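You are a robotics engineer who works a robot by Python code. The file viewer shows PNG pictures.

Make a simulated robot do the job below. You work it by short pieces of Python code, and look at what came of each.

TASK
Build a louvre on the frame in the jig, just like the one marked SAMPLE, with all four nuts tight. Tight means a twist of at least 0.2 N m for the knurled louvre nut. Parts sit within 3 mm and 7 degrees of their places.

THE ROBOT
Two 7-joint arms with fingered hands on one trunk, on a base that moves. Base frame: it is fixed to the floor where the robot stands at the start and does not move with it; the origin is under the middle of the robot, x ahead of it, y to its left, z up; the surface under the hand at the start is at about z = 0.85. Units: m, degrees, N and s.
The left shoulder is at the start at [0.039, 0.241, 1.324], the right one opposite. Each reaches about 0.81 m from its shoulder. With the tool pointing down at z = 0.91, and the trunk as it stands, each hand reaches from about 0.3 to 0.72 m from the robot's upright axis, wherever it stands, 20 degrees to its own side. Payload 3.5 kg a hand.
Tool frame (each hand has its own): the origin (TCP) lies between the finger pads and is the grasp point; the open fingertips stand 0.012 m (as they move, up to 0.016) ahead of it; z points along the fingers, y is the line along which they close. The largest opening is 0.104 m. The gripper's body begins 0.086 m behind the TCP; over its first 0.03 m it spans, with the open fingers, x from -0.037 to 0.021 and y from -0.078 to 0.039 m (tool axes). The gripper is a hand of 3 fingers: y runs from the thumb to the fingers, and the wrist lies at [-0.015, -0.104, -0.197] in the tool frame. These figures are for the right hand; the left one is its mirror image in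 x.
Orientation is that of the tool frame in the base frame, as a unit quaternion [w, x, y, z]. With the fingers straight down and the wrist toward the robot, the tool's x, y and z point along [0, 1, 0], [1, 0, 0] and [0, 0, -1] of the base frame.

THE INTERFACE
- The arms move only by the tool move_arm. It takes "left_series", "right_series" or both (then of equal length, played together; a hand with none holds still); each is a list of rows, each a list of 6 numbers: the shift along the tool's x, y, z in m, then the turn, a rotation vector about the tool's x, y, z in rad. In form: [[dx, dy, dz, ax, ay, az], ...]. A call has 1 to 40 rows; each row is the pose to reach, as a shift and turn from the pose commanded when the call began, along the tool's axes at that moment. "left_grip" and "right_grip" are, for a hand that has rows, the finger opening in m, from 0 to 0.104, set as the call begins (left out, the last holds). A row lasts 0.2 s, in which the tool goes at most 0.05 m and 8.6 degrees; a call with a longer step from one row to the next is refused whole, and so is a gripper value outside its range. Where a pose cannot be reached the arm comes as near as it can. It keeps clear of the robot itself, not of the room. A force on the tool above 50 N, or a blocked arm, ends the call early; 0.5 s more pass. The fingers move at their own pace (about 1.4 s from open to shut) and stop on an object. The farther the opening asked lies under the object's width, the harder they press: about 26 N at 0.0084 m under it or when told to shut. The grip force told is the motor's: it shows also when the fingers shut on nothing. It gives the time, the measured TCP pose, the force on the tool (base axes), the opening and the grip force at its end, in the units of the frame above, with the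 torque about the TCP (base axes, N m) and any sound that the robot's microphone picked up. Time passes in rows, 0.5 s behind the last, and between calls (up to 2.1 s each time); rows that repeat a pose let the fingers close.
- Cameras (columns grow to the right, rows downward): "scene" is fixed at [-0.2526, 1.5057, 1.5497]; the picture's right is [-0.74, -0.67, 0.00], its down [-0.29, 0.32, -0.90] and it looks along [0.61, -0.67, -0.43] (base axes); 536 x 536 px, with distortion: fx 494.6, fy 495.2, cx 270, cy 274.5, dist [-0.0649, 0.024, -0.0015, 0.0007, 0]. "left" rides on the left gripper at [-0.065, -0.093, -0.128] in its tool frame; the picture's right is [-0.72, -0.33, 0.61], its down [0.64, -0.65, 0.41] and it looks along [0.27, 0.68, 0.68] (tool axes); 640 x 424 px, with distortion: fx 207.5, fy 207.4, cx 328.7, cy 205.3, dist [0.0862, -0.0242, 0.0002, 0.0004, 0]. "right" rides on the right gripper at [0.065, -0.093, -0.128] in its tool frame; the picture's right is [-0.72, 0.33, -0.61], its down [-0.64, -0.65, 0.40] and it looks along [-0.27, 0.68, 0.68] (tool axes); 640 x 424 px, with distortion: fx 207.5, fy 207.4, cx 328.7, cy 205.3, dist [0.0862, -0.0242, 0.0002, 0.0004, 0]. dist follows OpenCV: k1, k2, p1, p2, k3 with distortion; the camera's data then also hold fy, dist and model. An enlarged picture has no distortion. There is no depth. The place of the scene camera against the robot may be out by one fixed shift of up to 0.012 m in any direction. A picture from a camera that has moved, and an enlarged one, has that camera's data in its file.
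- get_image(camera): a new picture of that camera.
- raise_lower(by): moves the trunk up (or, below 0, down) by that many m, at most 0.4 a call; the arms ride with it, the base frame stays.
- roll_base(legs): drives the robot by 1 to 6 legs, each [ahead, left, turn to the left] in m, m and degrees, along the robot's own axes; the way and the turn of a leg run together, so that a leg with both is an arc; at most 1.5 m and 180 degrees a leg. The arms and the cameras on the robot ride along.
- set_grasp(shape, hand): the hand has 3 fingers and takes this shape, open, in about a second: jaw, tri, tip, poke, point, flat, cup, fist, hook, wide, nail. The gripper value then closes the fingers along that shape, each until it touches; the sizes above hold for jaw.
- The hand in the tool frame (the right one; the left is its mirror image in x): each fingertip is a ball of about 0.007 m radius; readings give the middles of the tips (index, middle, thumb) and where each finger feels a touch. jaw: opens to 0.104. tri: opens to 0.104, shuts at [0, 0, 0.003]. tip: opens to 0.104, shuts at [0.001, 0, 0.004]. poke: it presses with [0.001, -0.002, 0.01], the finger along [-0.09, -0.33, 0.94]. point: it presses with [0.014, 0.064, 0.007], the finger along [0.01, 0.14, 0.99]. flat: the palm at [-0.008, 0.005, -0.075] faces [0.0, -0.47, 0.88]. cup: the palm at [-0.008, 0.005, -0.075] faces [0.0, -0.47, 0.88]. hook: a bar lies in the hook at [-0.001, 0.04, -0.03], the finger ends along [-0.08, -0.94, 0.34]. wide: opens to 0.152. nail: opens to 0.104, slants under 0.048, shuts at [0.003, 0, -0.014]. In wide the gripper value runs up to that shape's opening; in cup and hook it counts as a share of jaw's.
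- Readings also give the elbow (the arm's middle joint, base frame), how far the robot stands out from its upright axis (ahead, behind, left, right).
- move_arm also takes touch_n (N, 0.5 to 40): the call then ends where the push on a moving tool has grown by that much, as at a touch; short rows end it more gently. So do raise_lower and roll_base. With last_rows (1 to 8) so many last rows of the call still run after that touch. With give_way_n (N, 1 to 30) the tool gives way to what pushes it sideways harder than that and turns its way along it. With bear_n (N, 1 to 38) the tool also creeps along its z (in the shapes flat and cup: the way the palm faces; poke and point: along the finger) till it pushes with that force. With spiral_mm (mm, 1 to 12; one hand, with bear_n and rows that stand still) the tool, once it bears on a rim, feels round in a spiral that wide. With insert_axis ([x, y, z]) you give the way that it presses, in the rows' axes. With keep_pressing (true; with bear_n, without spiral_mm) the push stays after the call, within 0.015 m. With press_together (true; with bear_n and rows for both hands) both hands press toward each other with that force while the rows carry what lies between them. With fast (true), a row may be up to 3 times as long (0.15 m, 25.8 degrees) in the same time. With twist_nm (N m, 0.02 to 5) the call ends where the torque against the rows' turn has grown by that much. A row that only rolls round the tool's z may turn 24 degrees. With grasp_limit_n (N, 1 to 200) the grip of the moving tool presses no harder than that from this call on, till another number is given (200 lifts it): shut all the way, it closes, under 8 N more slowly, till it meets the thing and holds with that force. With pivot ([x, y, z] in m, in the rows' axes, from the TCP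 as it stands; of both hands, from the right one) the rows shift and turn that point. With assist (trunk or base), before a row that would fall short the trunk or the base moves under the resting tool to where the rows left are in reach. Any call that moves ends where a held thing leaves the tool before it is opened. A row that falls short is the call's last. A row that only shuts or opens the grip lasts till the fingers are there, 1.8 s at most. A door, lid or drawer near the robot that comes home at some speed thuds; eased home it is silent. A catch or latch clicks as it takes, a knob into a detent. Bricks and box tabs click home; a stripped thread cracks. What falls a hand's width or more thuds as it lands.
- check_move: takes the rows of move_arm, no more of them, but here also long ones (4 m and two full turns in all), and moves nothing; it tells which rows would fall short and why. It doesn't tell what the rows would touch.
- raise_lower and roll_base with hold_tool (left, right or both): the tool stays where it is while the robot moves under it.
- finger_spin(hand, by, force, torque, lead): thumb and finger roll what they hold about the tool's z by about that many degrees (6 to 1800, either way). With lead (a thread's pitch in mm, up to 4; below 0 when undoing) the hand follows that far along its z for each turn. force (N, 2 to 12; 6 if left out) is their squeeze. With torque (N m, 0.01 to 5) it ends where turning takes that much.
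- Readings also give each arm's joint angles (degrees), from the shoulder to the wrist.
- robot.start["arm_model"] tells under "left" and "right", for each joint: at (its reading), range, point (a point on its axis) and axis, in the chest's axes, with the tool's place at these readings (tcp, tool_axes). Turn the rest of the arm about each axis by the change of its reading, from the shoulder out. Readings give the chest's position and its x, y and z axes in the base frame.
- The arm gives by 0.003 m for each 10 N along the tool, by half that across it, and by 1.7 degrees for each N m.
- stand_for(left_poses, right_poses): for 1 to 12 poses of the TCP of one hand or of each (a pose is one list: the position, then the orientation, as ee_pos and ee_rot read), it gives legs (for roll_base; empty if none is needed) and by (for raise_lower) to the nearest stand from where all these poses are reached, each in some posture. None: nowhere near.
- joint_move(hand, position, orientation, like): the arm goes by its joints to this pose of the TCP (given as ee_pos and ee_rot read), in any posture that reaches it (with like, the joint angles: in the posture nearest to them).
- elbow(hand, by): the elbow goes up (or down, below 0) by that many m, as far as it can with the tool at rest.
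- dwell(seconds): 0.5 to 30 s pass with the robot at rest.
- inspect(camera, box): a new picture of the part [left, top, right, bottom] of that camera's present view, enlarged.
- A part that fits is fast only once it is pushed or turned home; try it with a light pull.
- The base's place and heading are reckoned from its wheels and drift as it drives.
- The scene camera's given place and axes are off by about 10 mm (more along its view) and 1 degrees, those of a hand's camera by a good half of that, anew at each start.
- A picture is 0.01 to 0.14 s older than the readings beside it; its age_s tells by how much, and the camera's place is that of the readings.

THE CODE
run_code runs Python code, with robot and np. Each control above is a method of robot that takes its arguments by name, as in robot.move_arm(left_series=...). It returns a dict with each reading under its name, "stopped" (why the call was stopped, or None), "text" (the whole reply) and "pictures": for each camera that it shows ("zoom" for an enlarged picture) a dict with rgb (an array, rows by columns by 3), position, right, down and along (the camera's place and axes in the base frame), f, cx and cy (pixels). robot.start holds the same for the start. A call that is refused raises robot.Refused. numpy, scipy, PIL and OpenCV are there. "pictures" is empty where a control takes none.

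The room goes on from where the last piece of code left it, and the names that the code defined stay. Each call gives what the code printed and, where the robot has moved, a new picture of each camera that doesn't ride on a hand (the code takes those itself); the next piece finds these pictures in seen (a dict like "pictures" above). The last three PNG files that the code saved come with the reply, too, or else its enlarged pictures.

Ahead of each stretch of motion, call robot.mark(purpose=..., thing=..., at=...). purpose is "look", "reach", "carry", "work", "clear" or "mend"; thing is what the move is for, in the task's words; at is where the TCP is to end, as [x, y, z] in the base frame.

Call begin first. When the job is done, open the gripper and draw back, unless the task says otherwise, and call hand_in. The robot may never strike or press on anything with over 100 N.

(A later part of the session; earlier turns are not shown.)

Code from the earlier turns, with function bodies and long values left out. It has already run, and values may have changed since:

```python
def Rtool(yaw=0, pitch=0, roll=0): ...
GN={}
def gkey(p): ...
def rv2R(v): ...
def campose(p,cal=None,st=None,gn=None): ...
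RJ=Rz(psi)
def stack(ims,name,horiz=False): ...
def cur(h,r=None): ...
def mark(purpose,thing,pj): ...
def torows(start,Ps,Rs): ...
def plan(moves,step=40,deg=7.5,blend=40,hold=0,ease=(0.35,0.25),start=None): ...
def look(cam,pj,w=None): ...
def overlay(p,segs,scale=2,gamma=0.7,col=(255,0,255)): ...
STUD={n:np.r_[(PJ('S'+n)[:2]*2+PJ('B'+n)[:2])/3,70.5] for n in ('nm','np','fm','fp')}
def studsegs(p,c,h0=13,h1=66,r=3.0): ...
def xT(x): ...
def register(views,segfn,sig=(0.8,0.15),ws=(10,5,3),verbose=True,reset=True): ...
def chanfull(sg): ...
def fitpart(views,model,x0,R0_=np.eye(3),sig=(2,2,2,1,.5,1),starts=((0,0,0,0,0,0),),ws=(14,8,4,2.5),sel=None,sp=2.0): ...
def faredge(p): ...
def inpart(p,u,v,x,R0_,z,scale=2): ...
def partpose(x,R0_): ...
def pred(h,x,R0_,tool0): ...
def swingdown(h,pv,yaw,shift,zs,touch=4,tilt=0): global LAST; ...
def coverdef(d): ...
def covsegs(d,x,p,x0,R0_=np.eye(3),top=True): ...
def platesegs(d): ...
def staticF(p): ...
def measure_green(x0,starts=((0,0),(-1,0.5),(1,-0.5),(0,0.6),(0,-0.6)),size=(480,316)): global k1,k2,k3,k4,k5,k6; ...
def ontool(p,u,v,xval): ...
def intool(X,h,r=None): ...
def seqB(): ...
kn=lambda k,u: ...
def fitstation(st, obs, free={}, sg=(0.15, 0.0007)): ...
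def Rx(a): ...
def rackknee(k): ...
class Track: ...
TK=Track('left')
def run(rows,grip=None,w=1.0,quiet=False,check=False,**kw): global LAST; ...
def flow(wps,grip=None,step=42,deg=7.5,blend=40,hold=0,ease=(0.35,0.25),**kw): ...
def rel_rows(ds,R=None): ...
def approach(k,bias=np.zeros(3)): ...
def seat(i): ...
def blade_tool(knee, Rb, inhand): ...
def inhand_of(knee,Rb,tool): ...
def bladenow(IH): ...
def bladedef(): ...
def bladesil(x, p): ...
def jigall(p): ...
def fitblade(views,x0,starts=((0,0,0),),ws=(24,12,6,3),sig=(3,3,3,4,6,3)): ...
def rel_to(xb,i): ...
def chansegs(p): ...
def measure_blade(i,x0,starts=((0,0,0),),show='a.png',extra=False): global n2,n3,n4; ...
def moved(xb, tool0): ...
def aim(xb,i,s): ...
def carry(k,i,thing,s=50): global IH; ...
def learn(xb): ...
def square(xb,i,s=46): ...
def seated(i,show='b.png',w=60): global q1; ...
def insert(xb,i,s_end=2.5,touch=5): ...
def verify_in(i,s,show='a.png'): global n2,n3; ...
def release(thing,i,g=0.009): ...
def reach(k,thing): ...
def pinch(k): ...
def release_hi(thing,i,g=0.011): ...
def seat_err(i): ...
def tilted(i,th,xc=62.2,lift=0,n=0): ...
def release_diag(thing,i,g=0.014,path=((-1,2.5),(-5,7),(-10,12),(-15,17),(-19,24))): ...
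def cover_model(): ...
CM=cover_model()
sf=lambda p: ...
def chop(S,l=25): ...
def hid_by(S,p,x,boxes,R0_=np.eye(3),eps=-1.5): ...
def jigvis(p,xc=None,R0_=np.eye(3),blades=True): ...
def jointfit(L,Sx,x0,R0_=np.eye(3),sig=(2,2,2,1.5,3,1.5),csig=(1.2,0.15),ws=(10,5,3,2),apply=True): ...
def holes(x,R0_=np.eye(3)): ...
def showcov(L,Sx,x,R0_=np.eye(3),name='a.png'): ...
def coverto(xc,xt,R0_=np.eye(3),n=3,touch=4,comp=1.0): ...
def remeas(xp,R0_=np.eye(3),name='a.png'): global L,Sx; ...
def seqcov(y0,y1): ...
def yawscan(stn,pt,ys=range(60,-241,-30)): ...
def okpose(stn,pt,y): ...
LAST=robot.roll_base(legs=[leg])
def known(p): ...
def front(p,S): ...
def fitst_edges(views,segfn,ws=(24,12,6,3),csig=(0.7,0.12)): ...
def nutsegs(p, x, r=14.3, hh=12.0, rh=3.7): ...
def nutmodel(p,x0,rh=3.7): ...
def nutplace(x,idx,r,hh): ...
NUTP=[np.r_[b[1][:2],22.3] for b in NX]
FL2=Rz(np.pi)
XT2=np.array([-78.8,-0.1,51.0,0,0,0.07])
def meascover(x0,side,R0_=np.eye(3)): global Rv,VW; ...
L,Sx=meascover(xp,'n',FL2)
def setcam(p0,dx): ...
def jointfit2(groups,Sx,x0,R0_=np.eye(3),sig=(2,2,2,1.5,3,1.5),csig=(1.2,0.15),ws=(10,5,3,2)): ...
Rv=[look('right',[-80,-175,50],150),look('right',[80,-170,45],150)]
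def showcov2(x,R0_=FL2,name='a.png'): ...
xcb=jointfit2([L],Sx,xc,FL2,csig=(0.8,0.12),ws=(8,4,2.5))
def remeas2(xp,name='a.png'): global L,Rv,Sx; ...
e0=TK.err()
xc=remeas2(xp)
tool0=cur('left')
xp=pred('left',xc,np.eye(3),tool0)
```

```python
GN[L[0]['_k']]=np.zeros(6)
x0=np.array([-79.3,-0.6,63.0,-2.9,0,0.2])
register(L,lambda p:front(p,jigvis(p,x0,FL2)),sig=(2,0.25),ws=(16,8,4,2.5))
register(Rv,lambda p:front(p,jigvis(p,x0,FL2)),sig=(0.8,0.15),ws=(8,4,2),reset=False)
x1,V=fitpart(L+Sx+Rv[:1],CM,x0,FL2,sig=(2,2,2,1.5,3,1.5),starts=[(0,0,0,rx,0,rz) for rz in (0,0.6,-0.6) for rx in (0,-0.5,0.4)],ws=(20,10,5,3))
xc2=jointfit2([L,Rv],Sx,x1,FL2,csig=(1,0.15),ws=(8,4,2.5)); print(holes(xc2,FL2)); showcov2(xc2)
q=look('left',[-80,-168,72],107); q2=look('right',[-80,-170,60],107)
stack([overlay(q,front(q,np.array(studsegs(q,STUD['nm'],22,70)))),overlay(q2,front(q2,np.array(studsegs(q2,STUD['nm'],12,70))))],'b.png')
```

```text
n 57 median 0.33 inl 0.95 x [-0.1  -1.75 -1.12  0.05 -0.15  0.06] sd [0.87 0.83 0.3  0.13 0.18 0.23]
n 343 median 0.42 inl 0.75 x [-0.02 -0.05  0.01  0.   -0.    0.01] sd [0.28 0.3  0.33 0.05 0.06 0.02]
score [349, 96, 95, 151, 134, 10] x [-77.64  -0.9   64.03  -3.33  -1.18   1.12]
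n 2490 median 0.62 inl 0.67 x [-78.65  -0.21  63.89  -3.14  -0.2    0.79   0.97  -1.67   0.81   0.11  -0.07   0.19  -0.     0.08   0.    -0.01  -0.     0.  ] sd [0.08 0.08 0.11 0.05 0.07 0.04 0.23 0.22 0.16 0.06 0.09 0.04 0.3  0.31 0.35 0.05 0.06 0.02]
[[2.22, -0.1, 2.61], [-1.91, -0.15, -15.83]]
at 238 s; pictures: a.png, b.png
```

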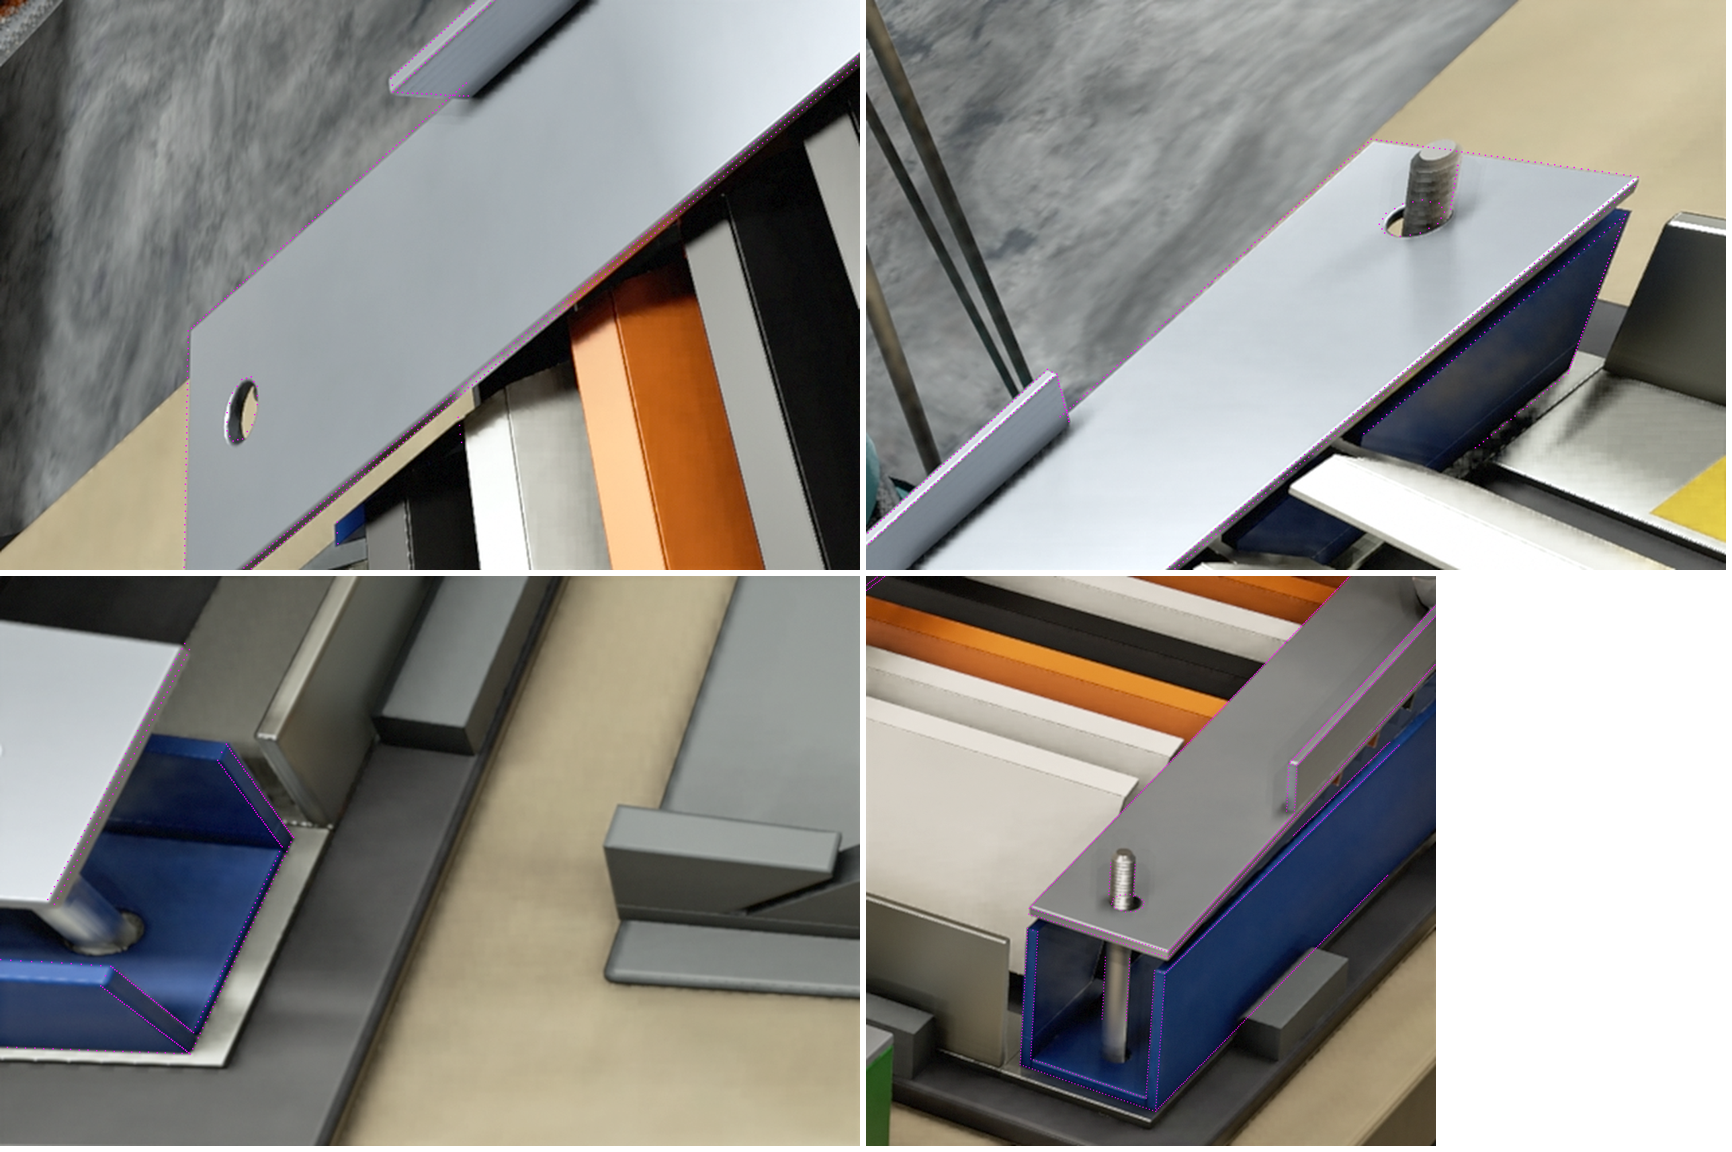

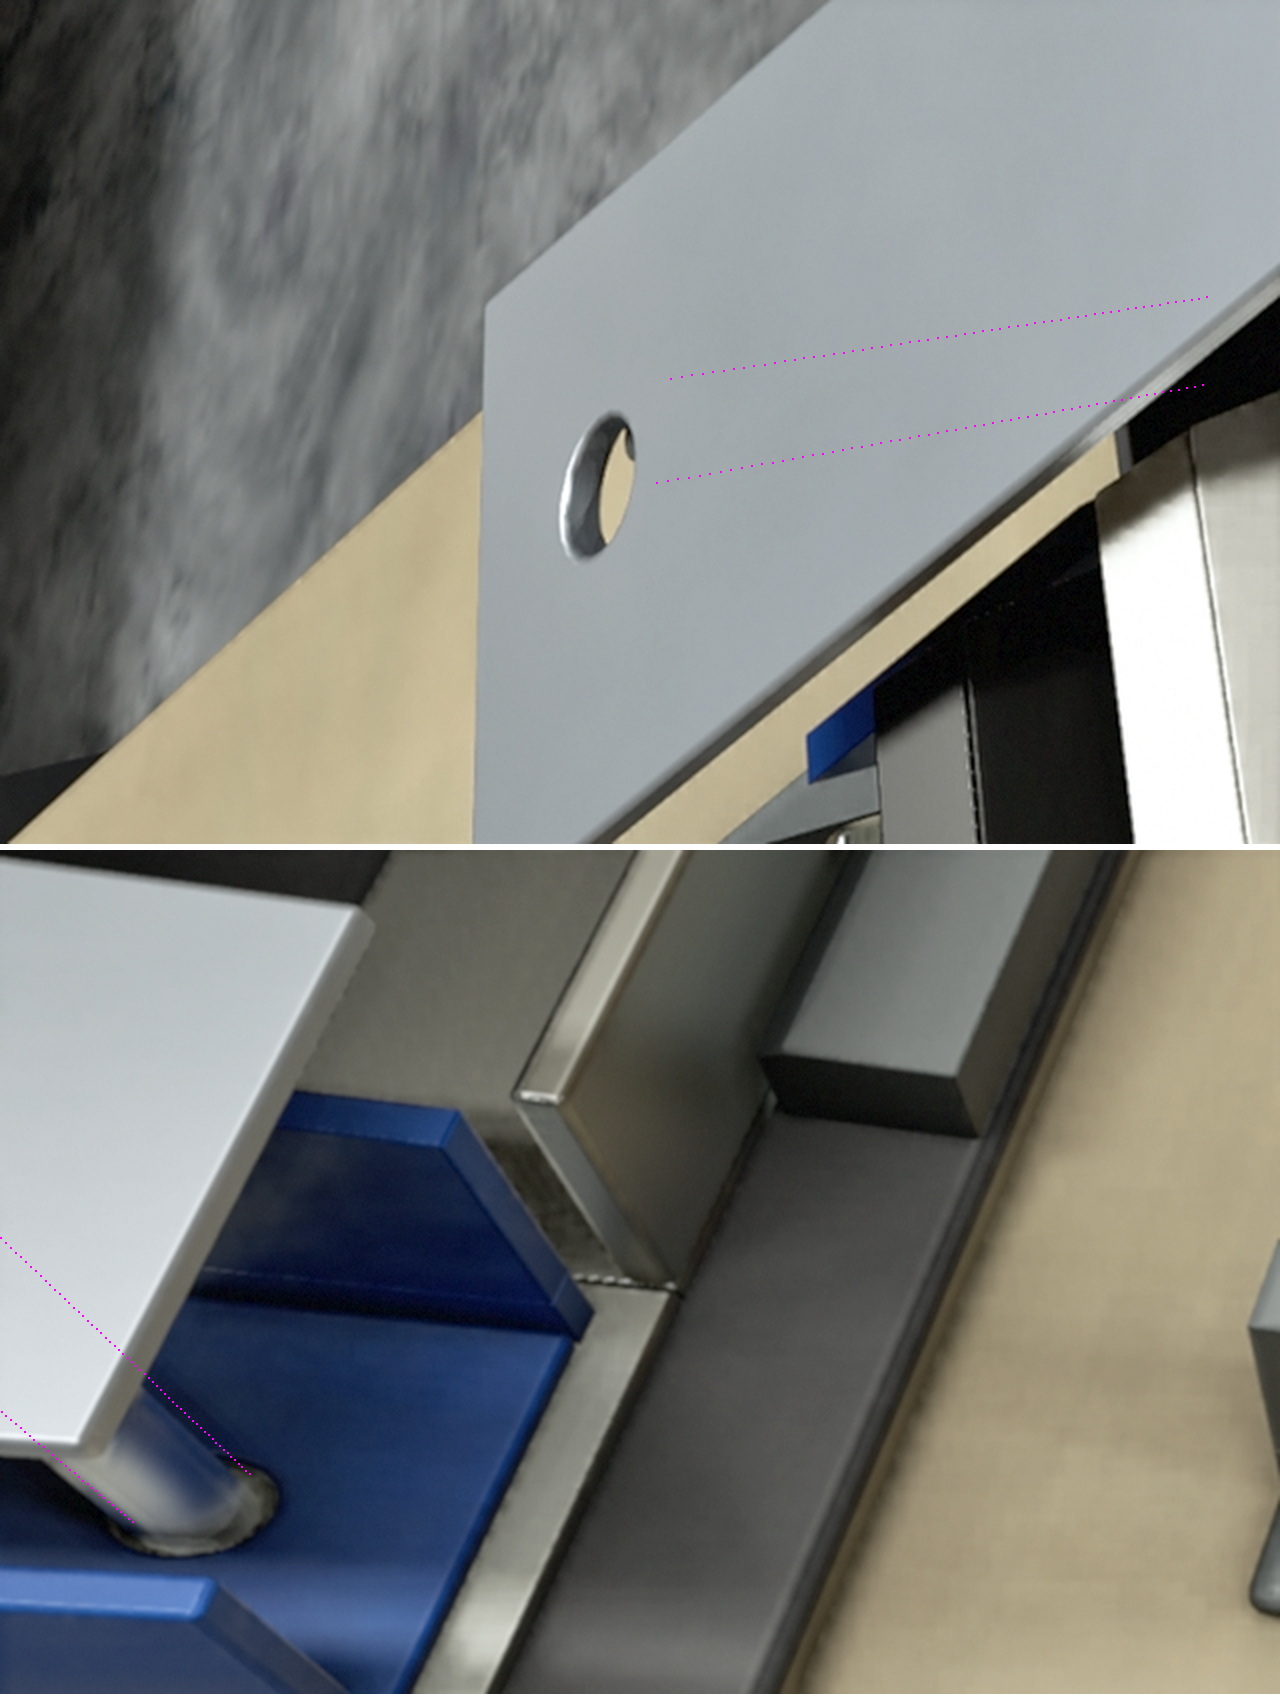

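```python
def turn(rot,pv,d=(0,0,0),n=2):
    p,R=TK.now(); pv=np.array(pv,float); Ps=[];Rs=[]
    for k in np.arange(1,n+1)/n:
        D=rv2R(np.radians(rot)*k); Ps.append(pv+D@(p-pv)+np.array(d,float)*k); Rs.append(RJ@D@RJ.T@R)
    return torows((p,R),Ps,Rs)
tool0=cur('left'); mark('mend','cover',tool0[0]+[-1,0,0])
run(turn([0,0,-0.75],[-80,168,60],[0.8,0,0.5]),touch_n=3)
xp=pred('left',xc2,np.eye(3),tool0); xc3=remeas2(xp)
q=look('left',[-80,-168,72],107); q2=look('right',[-80,-170,60],107)
stack([overlay(q,front(q,np.array(studsegs(q,STUD['nm'],22,70)))),overlay(q2,front(q2,np.array(studsegs(q2,STUD['nm'],12,70))))],'b.png')
```

```text
t 239.1 J [-95.7  -3.3  78.4] err [ 0.3 -0.3 -0.1 -0.2  0.2  0.2] F [-0.4 -0.  -1.6] w 0.0 g 17.7 touch 3 []
n 2413 median 0.6 inl 0.66 x [-79.45  -0.74  63.68  -3.37  -0.03   0.4   -0.68   0.34   0.98   0.15  -0.22   0.17   0.06   0.11   0.1   -0.02   0.01   0.01] sd [0.05 0.07 0.06 0.02 0.06 0.02 0.23 0.23 0.14 0.04 0.08 0.03 0.32 0.32 0.37 0.05 0.07 0.02]
n 2366 median 0.56 inl 0.7 x [-79.47  -0.69  63.71  -3.37  -0.01   0.4   -0.18   0.15  -0.    -0.03  -0.07   0.02  -0.17   0.03  -0.12  -0.    -0.03  -0.01] sd [0.05 0.07 0.06 0.02 0.06 0.02 0.21 0.21 0.13 0.04 0.08 0.03 0.32 0.31 0.37 0.05 0.07 0.02]
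pred [[-0.74, -1.05, 4.05], [-0.08, -1.13, -15.41]] meas [[0.28, -0.55, 3.08], [-1.61, -0.65, -16.66]]
at 239 s; pictures: scene, a.png, b.png
```

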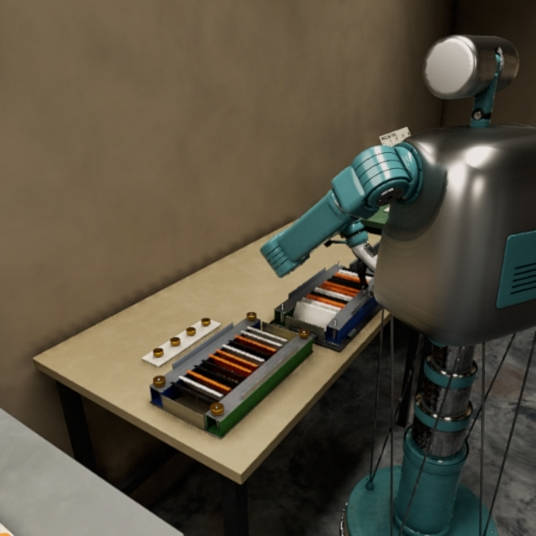

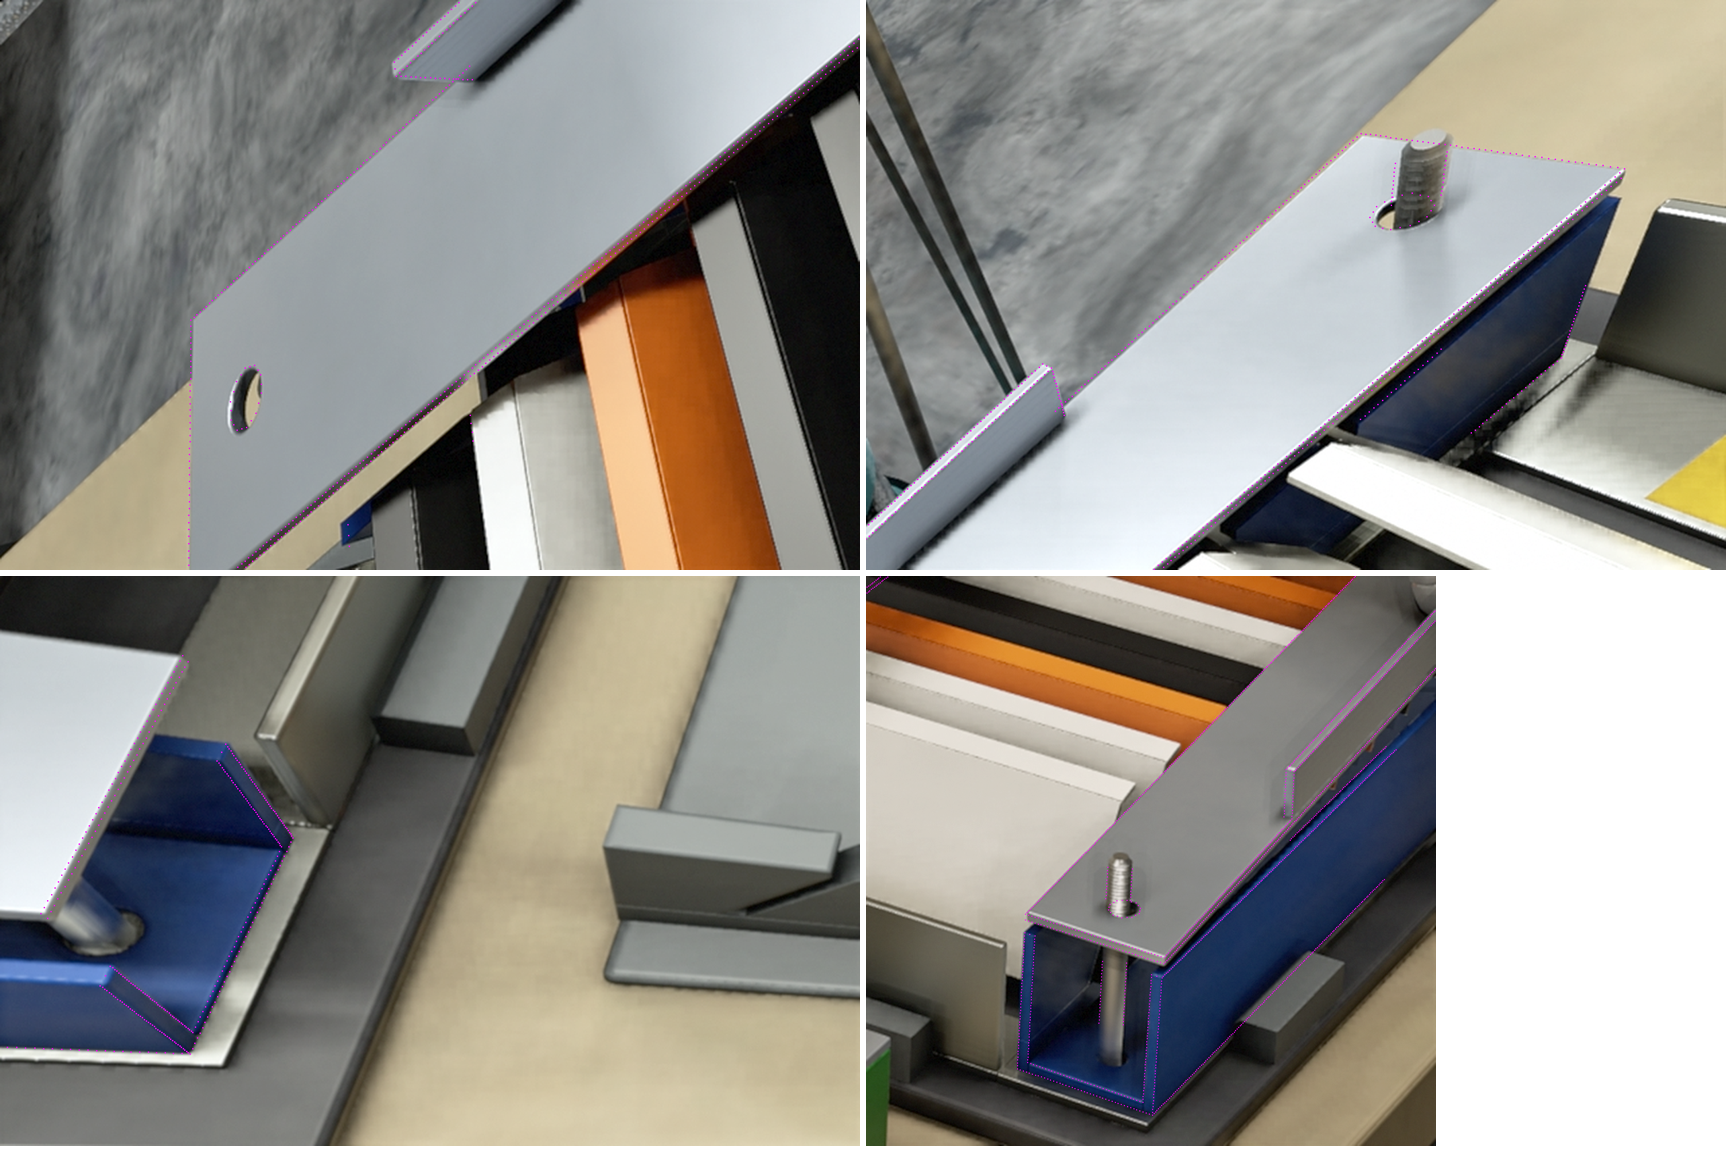

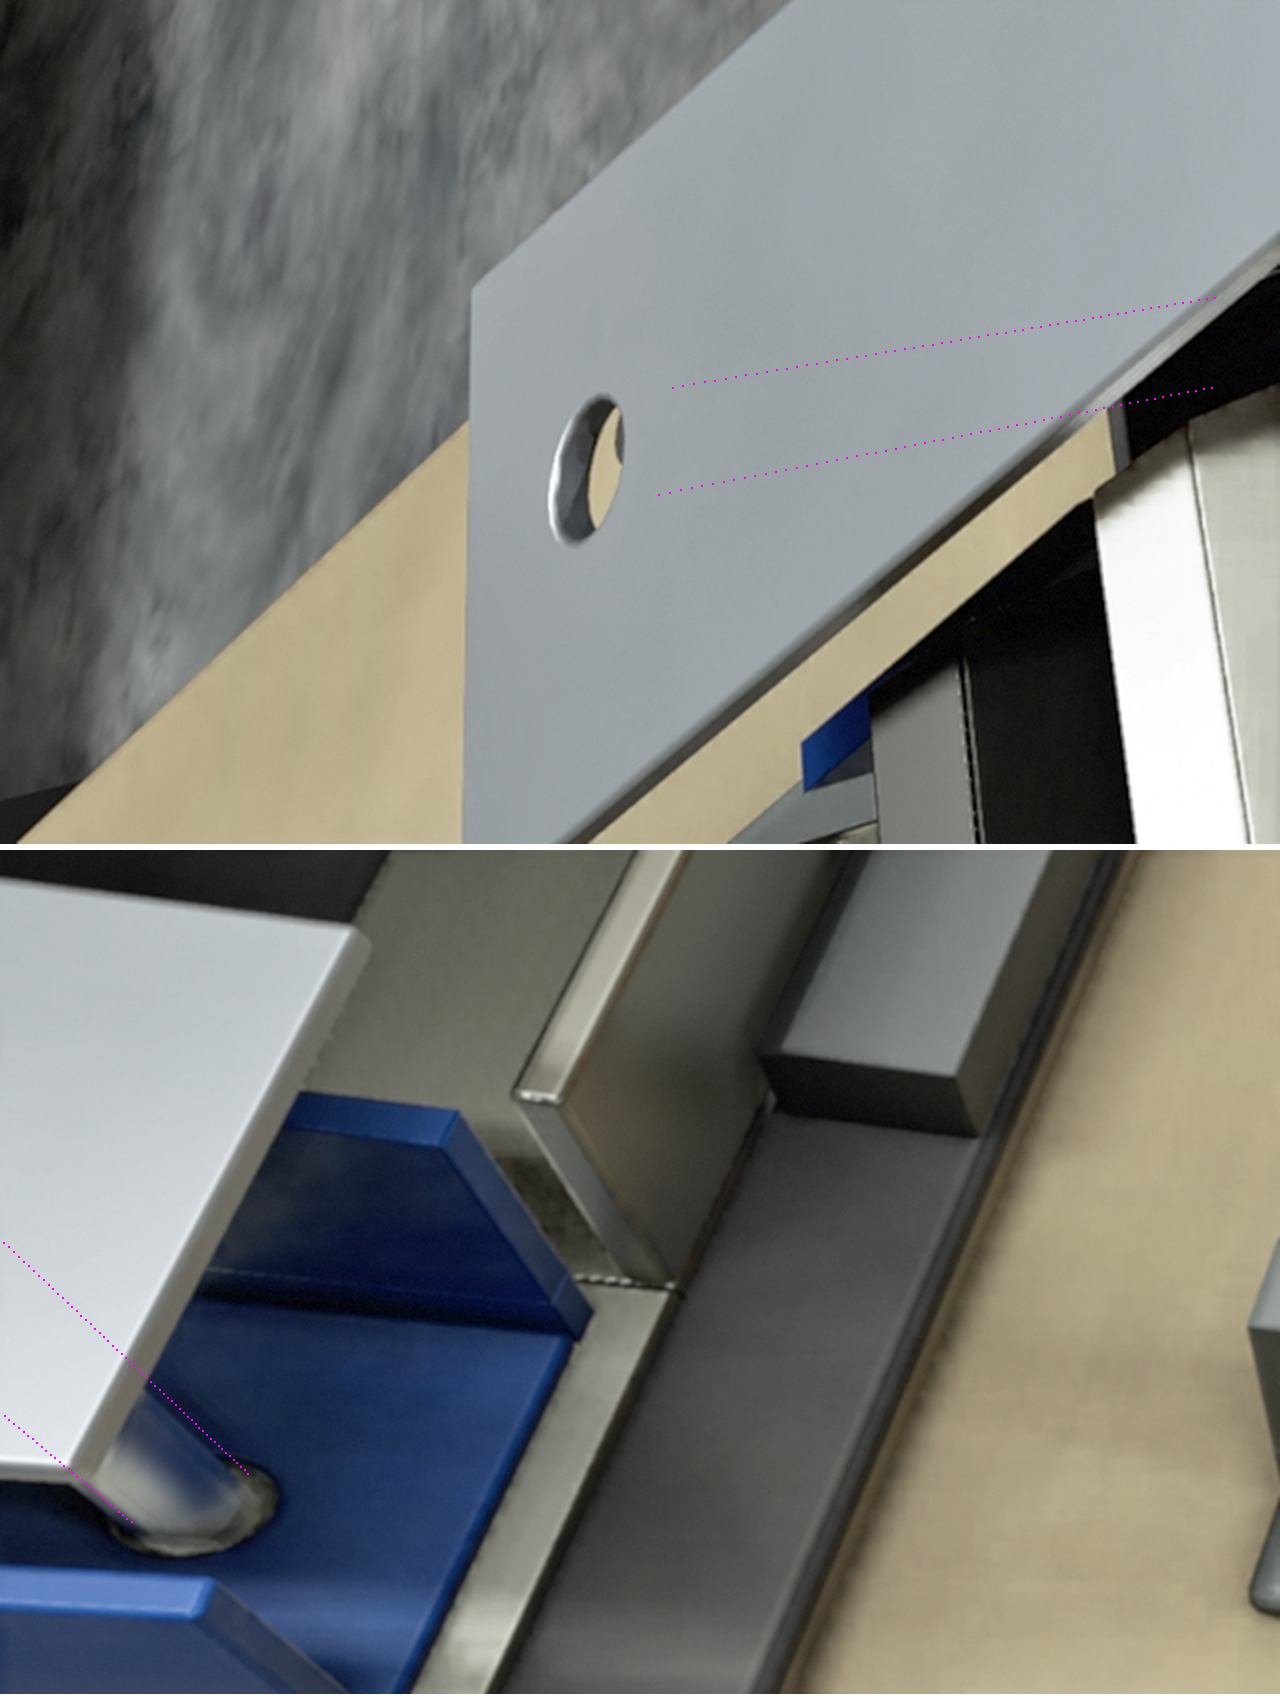

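```python
def turns(lst,pv):
    p,R=TK.now(); pv=np.array(pv,float); Ps=[];Rs=[]
    for rot,d in lst:
        D=rv2R(np.radians(rot)); Ps.append(pv+D@(p-pv)+np.array(d,float)); Rs.append(RJ@D@RJ.T@R)
    return torows((p,R),Ps,Rs)
tool0=cur('left')
run(turns([([0.1,0,-0.33],[0.5,0.7,0]),([0.6,0,-0.33],[0.5,0.7,0.3]),([1.4,0,-0.33],[0.5,0.7,0.8])],[-80,168,56]),touch_n=3)
xp=pred('left',xc3,np.eye(3),tool0); xc4=remeas2(xp)
q=look('left',[-80,-168,72],107); overlay(q,front(q,np.array(studsegs(q,STUD['nm'],22,70)))).save('b.png')
```

```text
t 240.0 J [-96.4  -1.2  75.2] err [ 0.1  1.2  0.  -0.2  0.1  0. ] F [-0.2 -1.  -1.3] w 0.0 g 17.6 touch 3 []
n 2034 median 0.77 inl 0.6 x [-78.96   3.52  61.94  -1.29  -0.15   0.66  -1.4   -3.09   1.39   0.46  -0.25  -0.36   0.39  -0.43   0.19   0.07   0.07   0.01] sd [0.07 0.08 0.07 0.03 0.11 0.03 0.24 0.22 0.16 0.04 0.09 0.04 0.35 0.33 0.38 0.06 0.07 0.02]
n 2052 median 0.65 inl 0.68 x [-78.92   3.61  62.41  -1.11  -1.14   0.54   0.84  -1.21   0.3    0.21   0.13  -0.08   0.25  -0.67   0.06   0.11   0.05   0.  ] sd [0.12 0.1  0.16 0.06 0.1  0.05 0.24 0.22 0.19 0.07 0.09 0.05 0.33 0.32 0.37 0.05 0.07 0.02]
pred [[-1.74, 1.53, -4.07], [-0.83, 1.81, -15.73]] meas [[1.21, 3.5, -4.84], [-1.43, 3.91, -11.38]]
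at 240 s; pictures: scene, a.png, b.png
```

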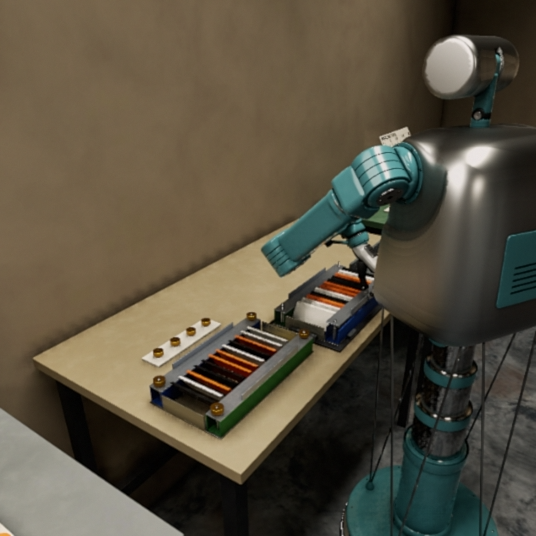

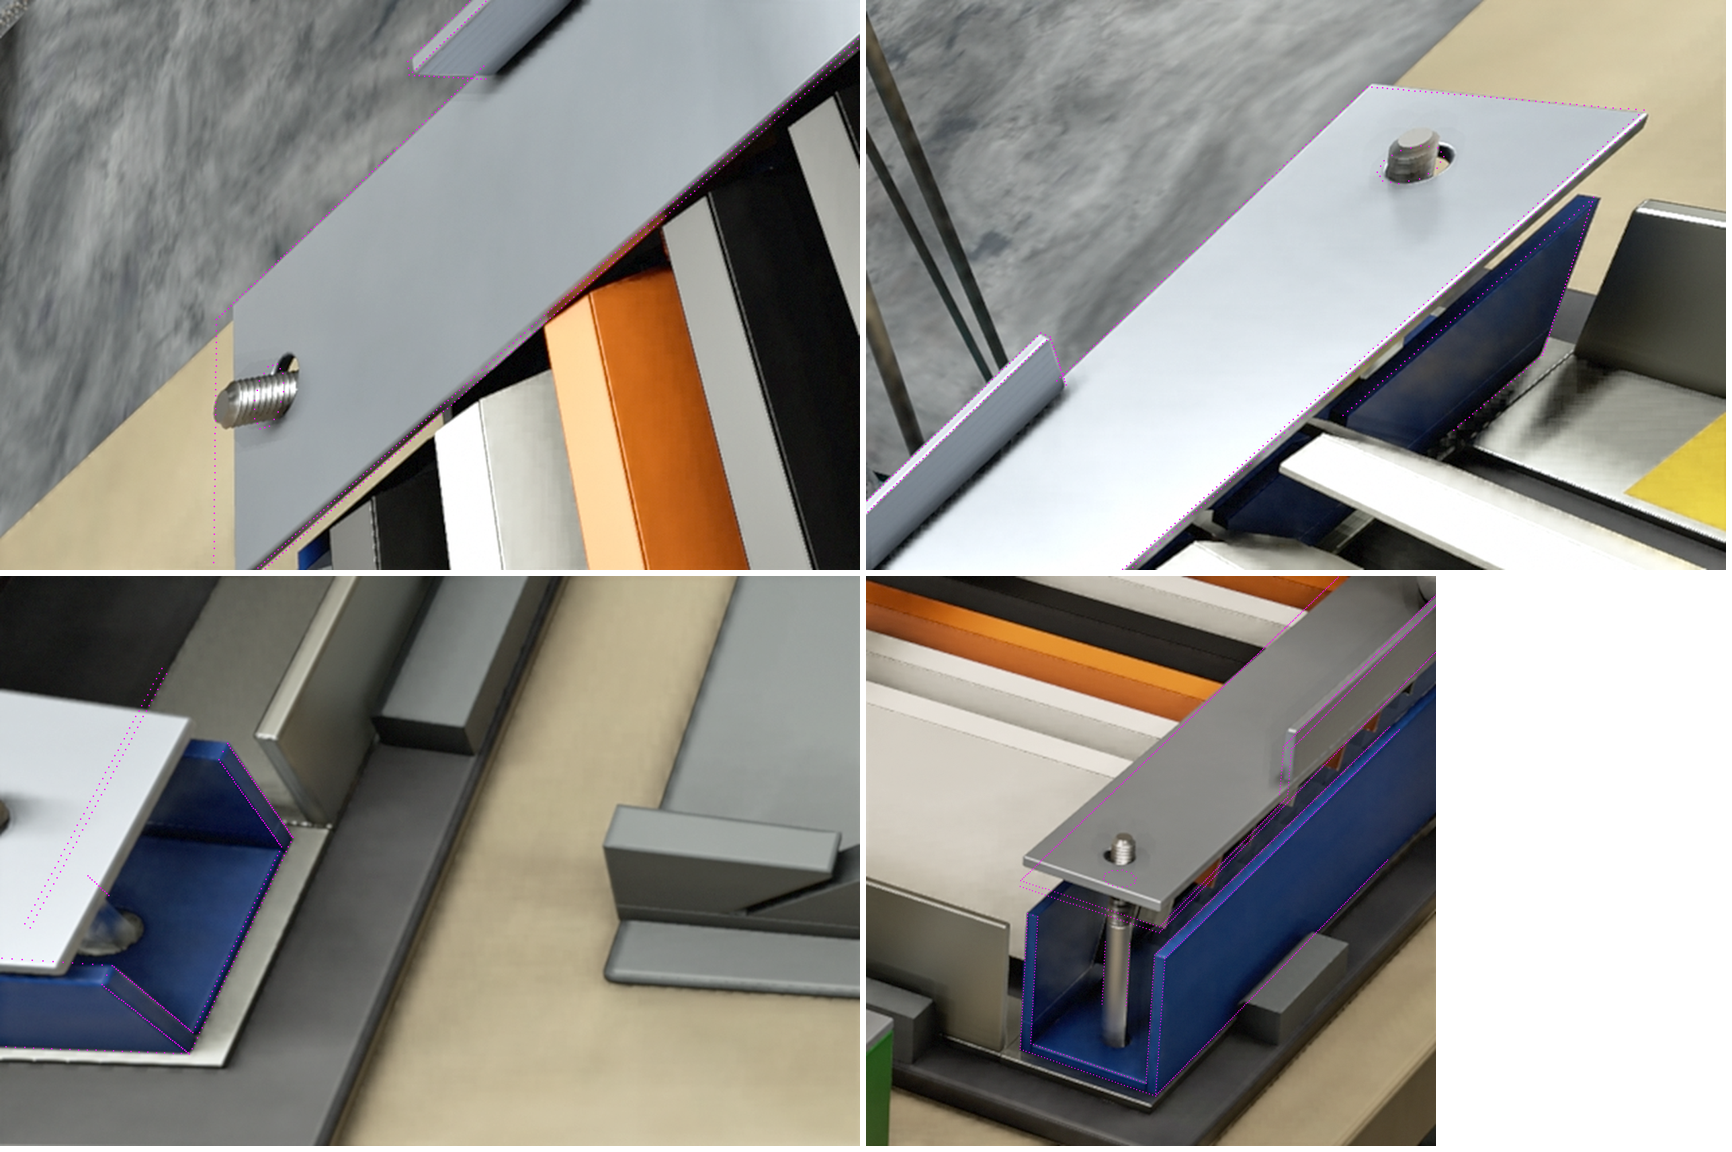

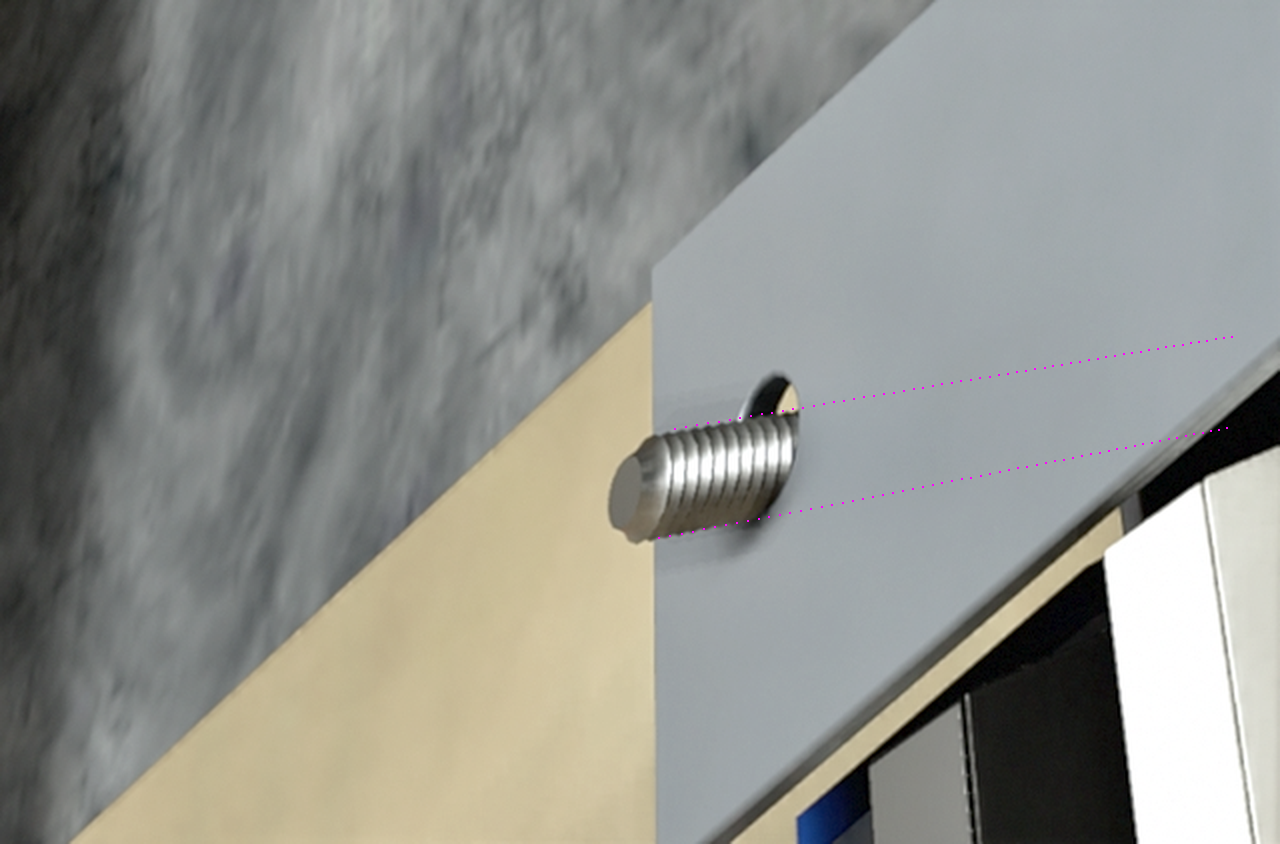

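```python
tool0=cur('left'); p,R=TK.now(); mark('carry','cover',p+[0,0,-11])
run(turns([([-0.6,0,0.25],[0,-0.5,-2.5]),([-1.1,0,0.45],[0,-0.6,-6]),([-1.1,0,0.45],[0,-0.6,-9.5]),([-1.1,0,0.45],[0,-0.6,-13])],p),touch_n=4)
GN[L[0]['_k']]=np.zeros(6); setcam(L[0],np.array([1,-2.5,0,0,0,0.]))
xc5=remeas2(np.array([-78.8,0,51.5,0,0,0.05]))
```

```text
STOP/RESET stopped in row 4 (left hand): the force on the tool changed by as much as was asked; the commanded pose now lies on the row's line, as far along as the tool got
t 241.6 J [-96.5  -3.5  65.2] err [0. 0. 0. 0. 0. 0.] F [-0.2 -0.2 -1.3] w 0.0 g 17.8 touch 3 []
n 2284 median 0.62 inl 0.65 x [-79.74   0.21  51.71  -0.38   0.13  -0.42  -1.55  -0.34   0.05   0.19  -0.22   0.24  -0.03   0.24  -0.01  -0.04  -0.01  -0.  ] sd [0.05 0.08 0.08 0.04 0.06 0.02 0.22 0.22 0.14 0.05 0.08 0.03 0.37 0.38 0.39 0.06 0.08 0.02]
n 2200 median 0.56 inl 0.71 x [-79.89   0.22  51.95  -0.47   0.23  -0.5   -0.54   0.02  -0.     0.07  -0.21   0.06  -0.34   0.54  -0.06  -0.09  -0.06  -0.02] sd [0.05 0.08 0.07 0.04 0.06 0.02 0.21 0.21 0.14 0.05 0.08 0.03 0.37 0.39 0.39 0.06 0.07 0.02]
pred [[-0.07, -0.14, -19.0], [0.09, 0.34, -19.0]] meas [[-2.77, 0.1, -17.17], [0.61, 0.56, -19.93]]
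at 242 s; pictures: scene, a.png
```

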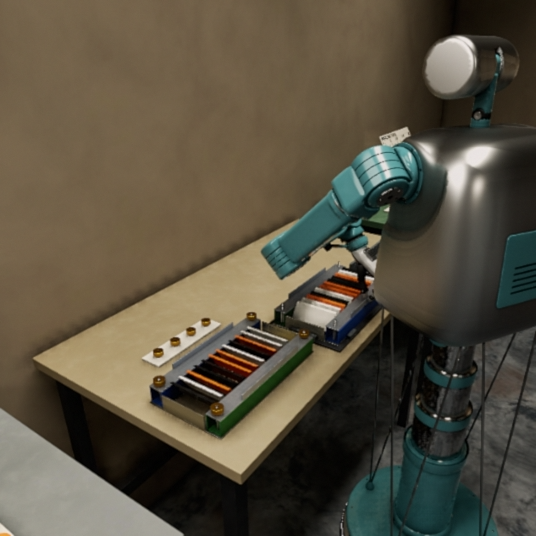

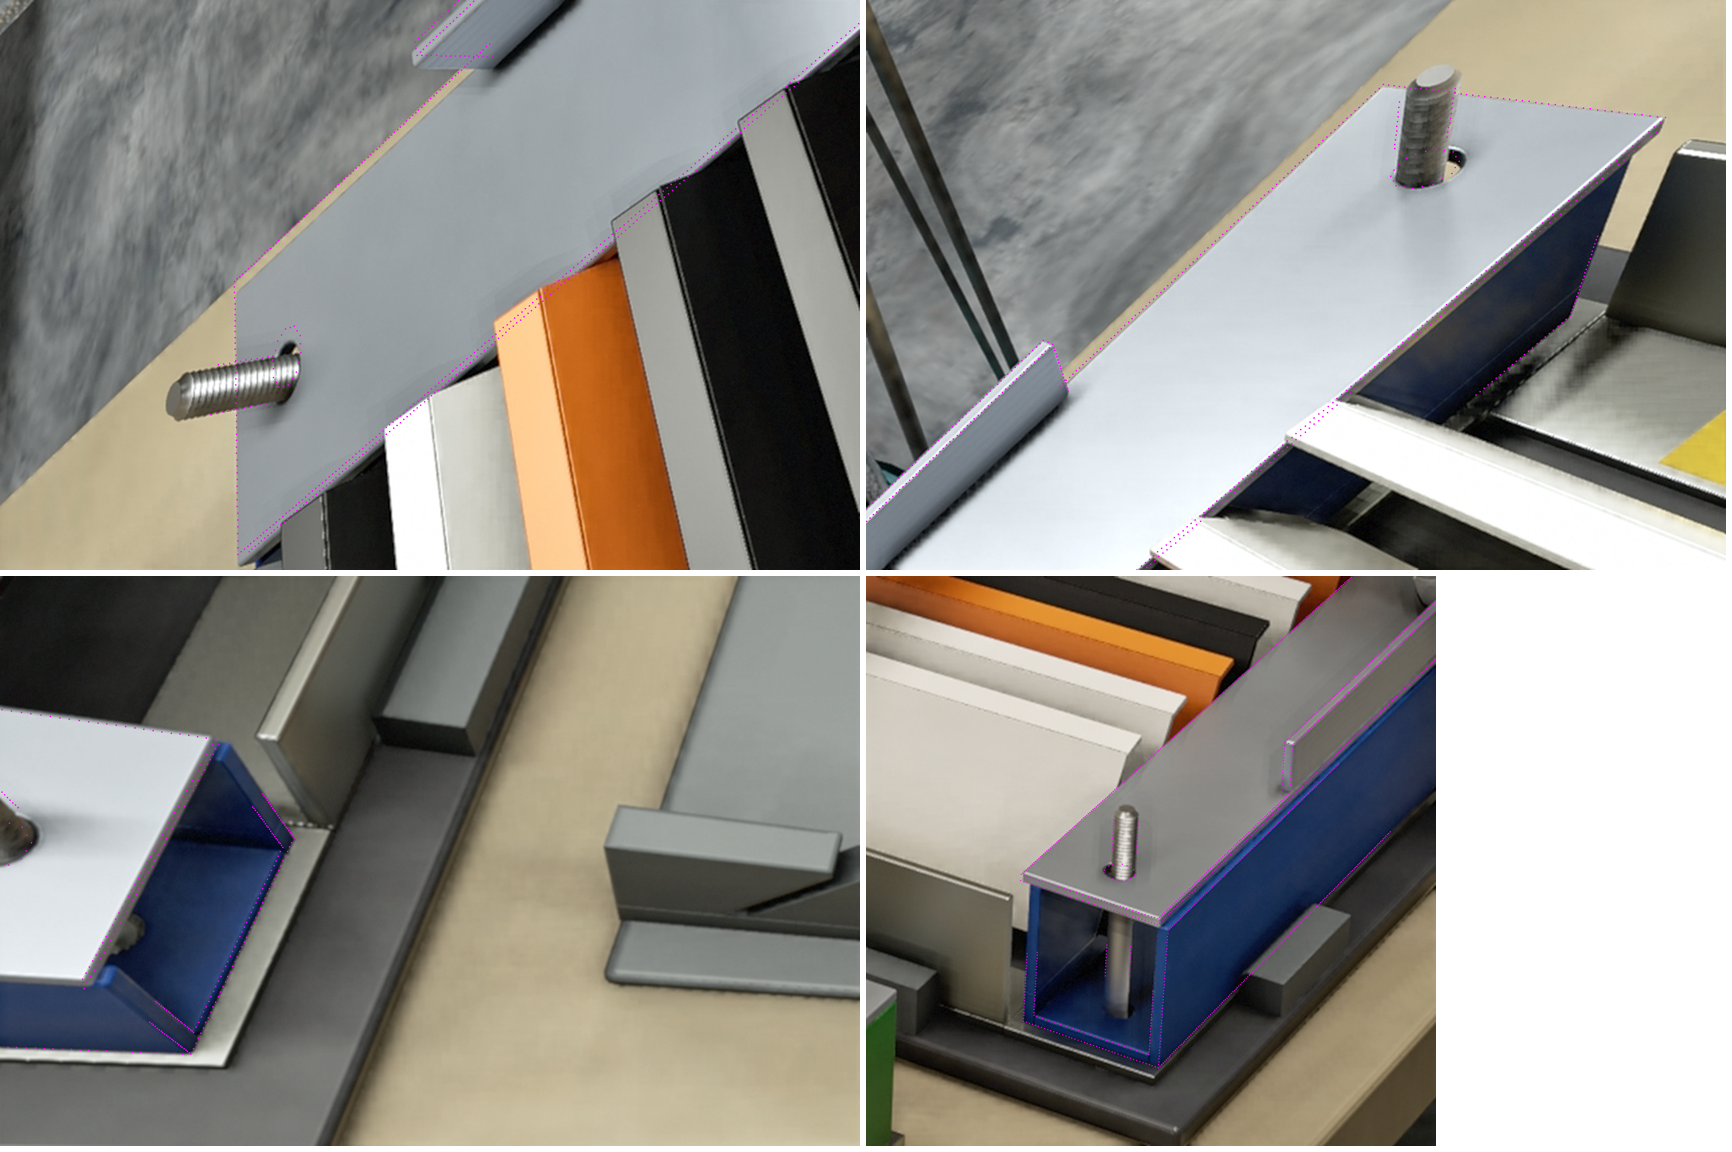

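```python
p,R=TK.now(); RN=Rtool(-45)
mark('clear','cover',p+[0,0,30])
run(rel_rows([[0,0,0.5],[0,0,6],[2,1,22]]),0.02)
print(LAST.get('left_touch'))
xc6=remeas2(np.array([-78.8,0,51.2,0,0,0.05]))
p,R=TK.now()
W=[(p+[22,10,42],Rtool(-178),30),(np.array([70,130,135.]),Rtool(-115),70),(np.array([225,270,112.]),Rtool(-52),40),(NUTP[0]+[0,0,45],RN)]
rows=plan({'left':W},44,7.8,ease=(0.4,0.2),start={'left':TK.now()})['left_series']; print(len(rows),robot.check_move(left_series=rows)['text'][:300])
```

```text
t 243.7 J [-94.8  -2.7  88.6] err [-0.1 -0.1  0.4 -0.  -0.  -0. ] F [-0.3 -0.1  0.3] w 0.019 g 0.1 touch 0 []
None
n 2400 median 0.61 inl 0.68 x [-79.93  -0.34  51.25  -0.34   0.99  -0.35  -0.57  -0.18   0.77  -0.08  -0.22  -0.    -0.31   0.83   0.01  -0.14  -0.06  -0.02] sd [0.05 0.08 0.07 0.04 0.06 0.02 0.27 0.24 0.16 0.05 0.09 0.03 0.35 0.38 0.38 0.06 0.07 0.02]
n 2233 median 0.52 inl 0.74 x [-79.92  -0.47  51.26  -0.36   1.05  -0.37  -0.26   0.17   0.09   0.    -0.08   0.02  -0.3    0.63  -0.02  -0.1   -0.05  -0.01] sd [0.05 0.09 0.07 0.04 0.06 0.02 0.27 0.23 0.15 0.05 0.09 0.03 0.35 0.37 0.38 0.06 0.07 0.02]
pred [[-0.07, -0.14, -19.3], [0.09, 0.34, -19.3]] meas [[-2.43, -0.6, -18.15], [0.2, -0.13, -20.3]]
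21 every row is in reach
left fingertips at the last pose, as now bent (base frame): [[0.69, 0.778, 0.913], [0.7, 0.791, 0.913], [0.665, 0.803, 0.914]]
at 244 s; pictures: scene, a.png
```

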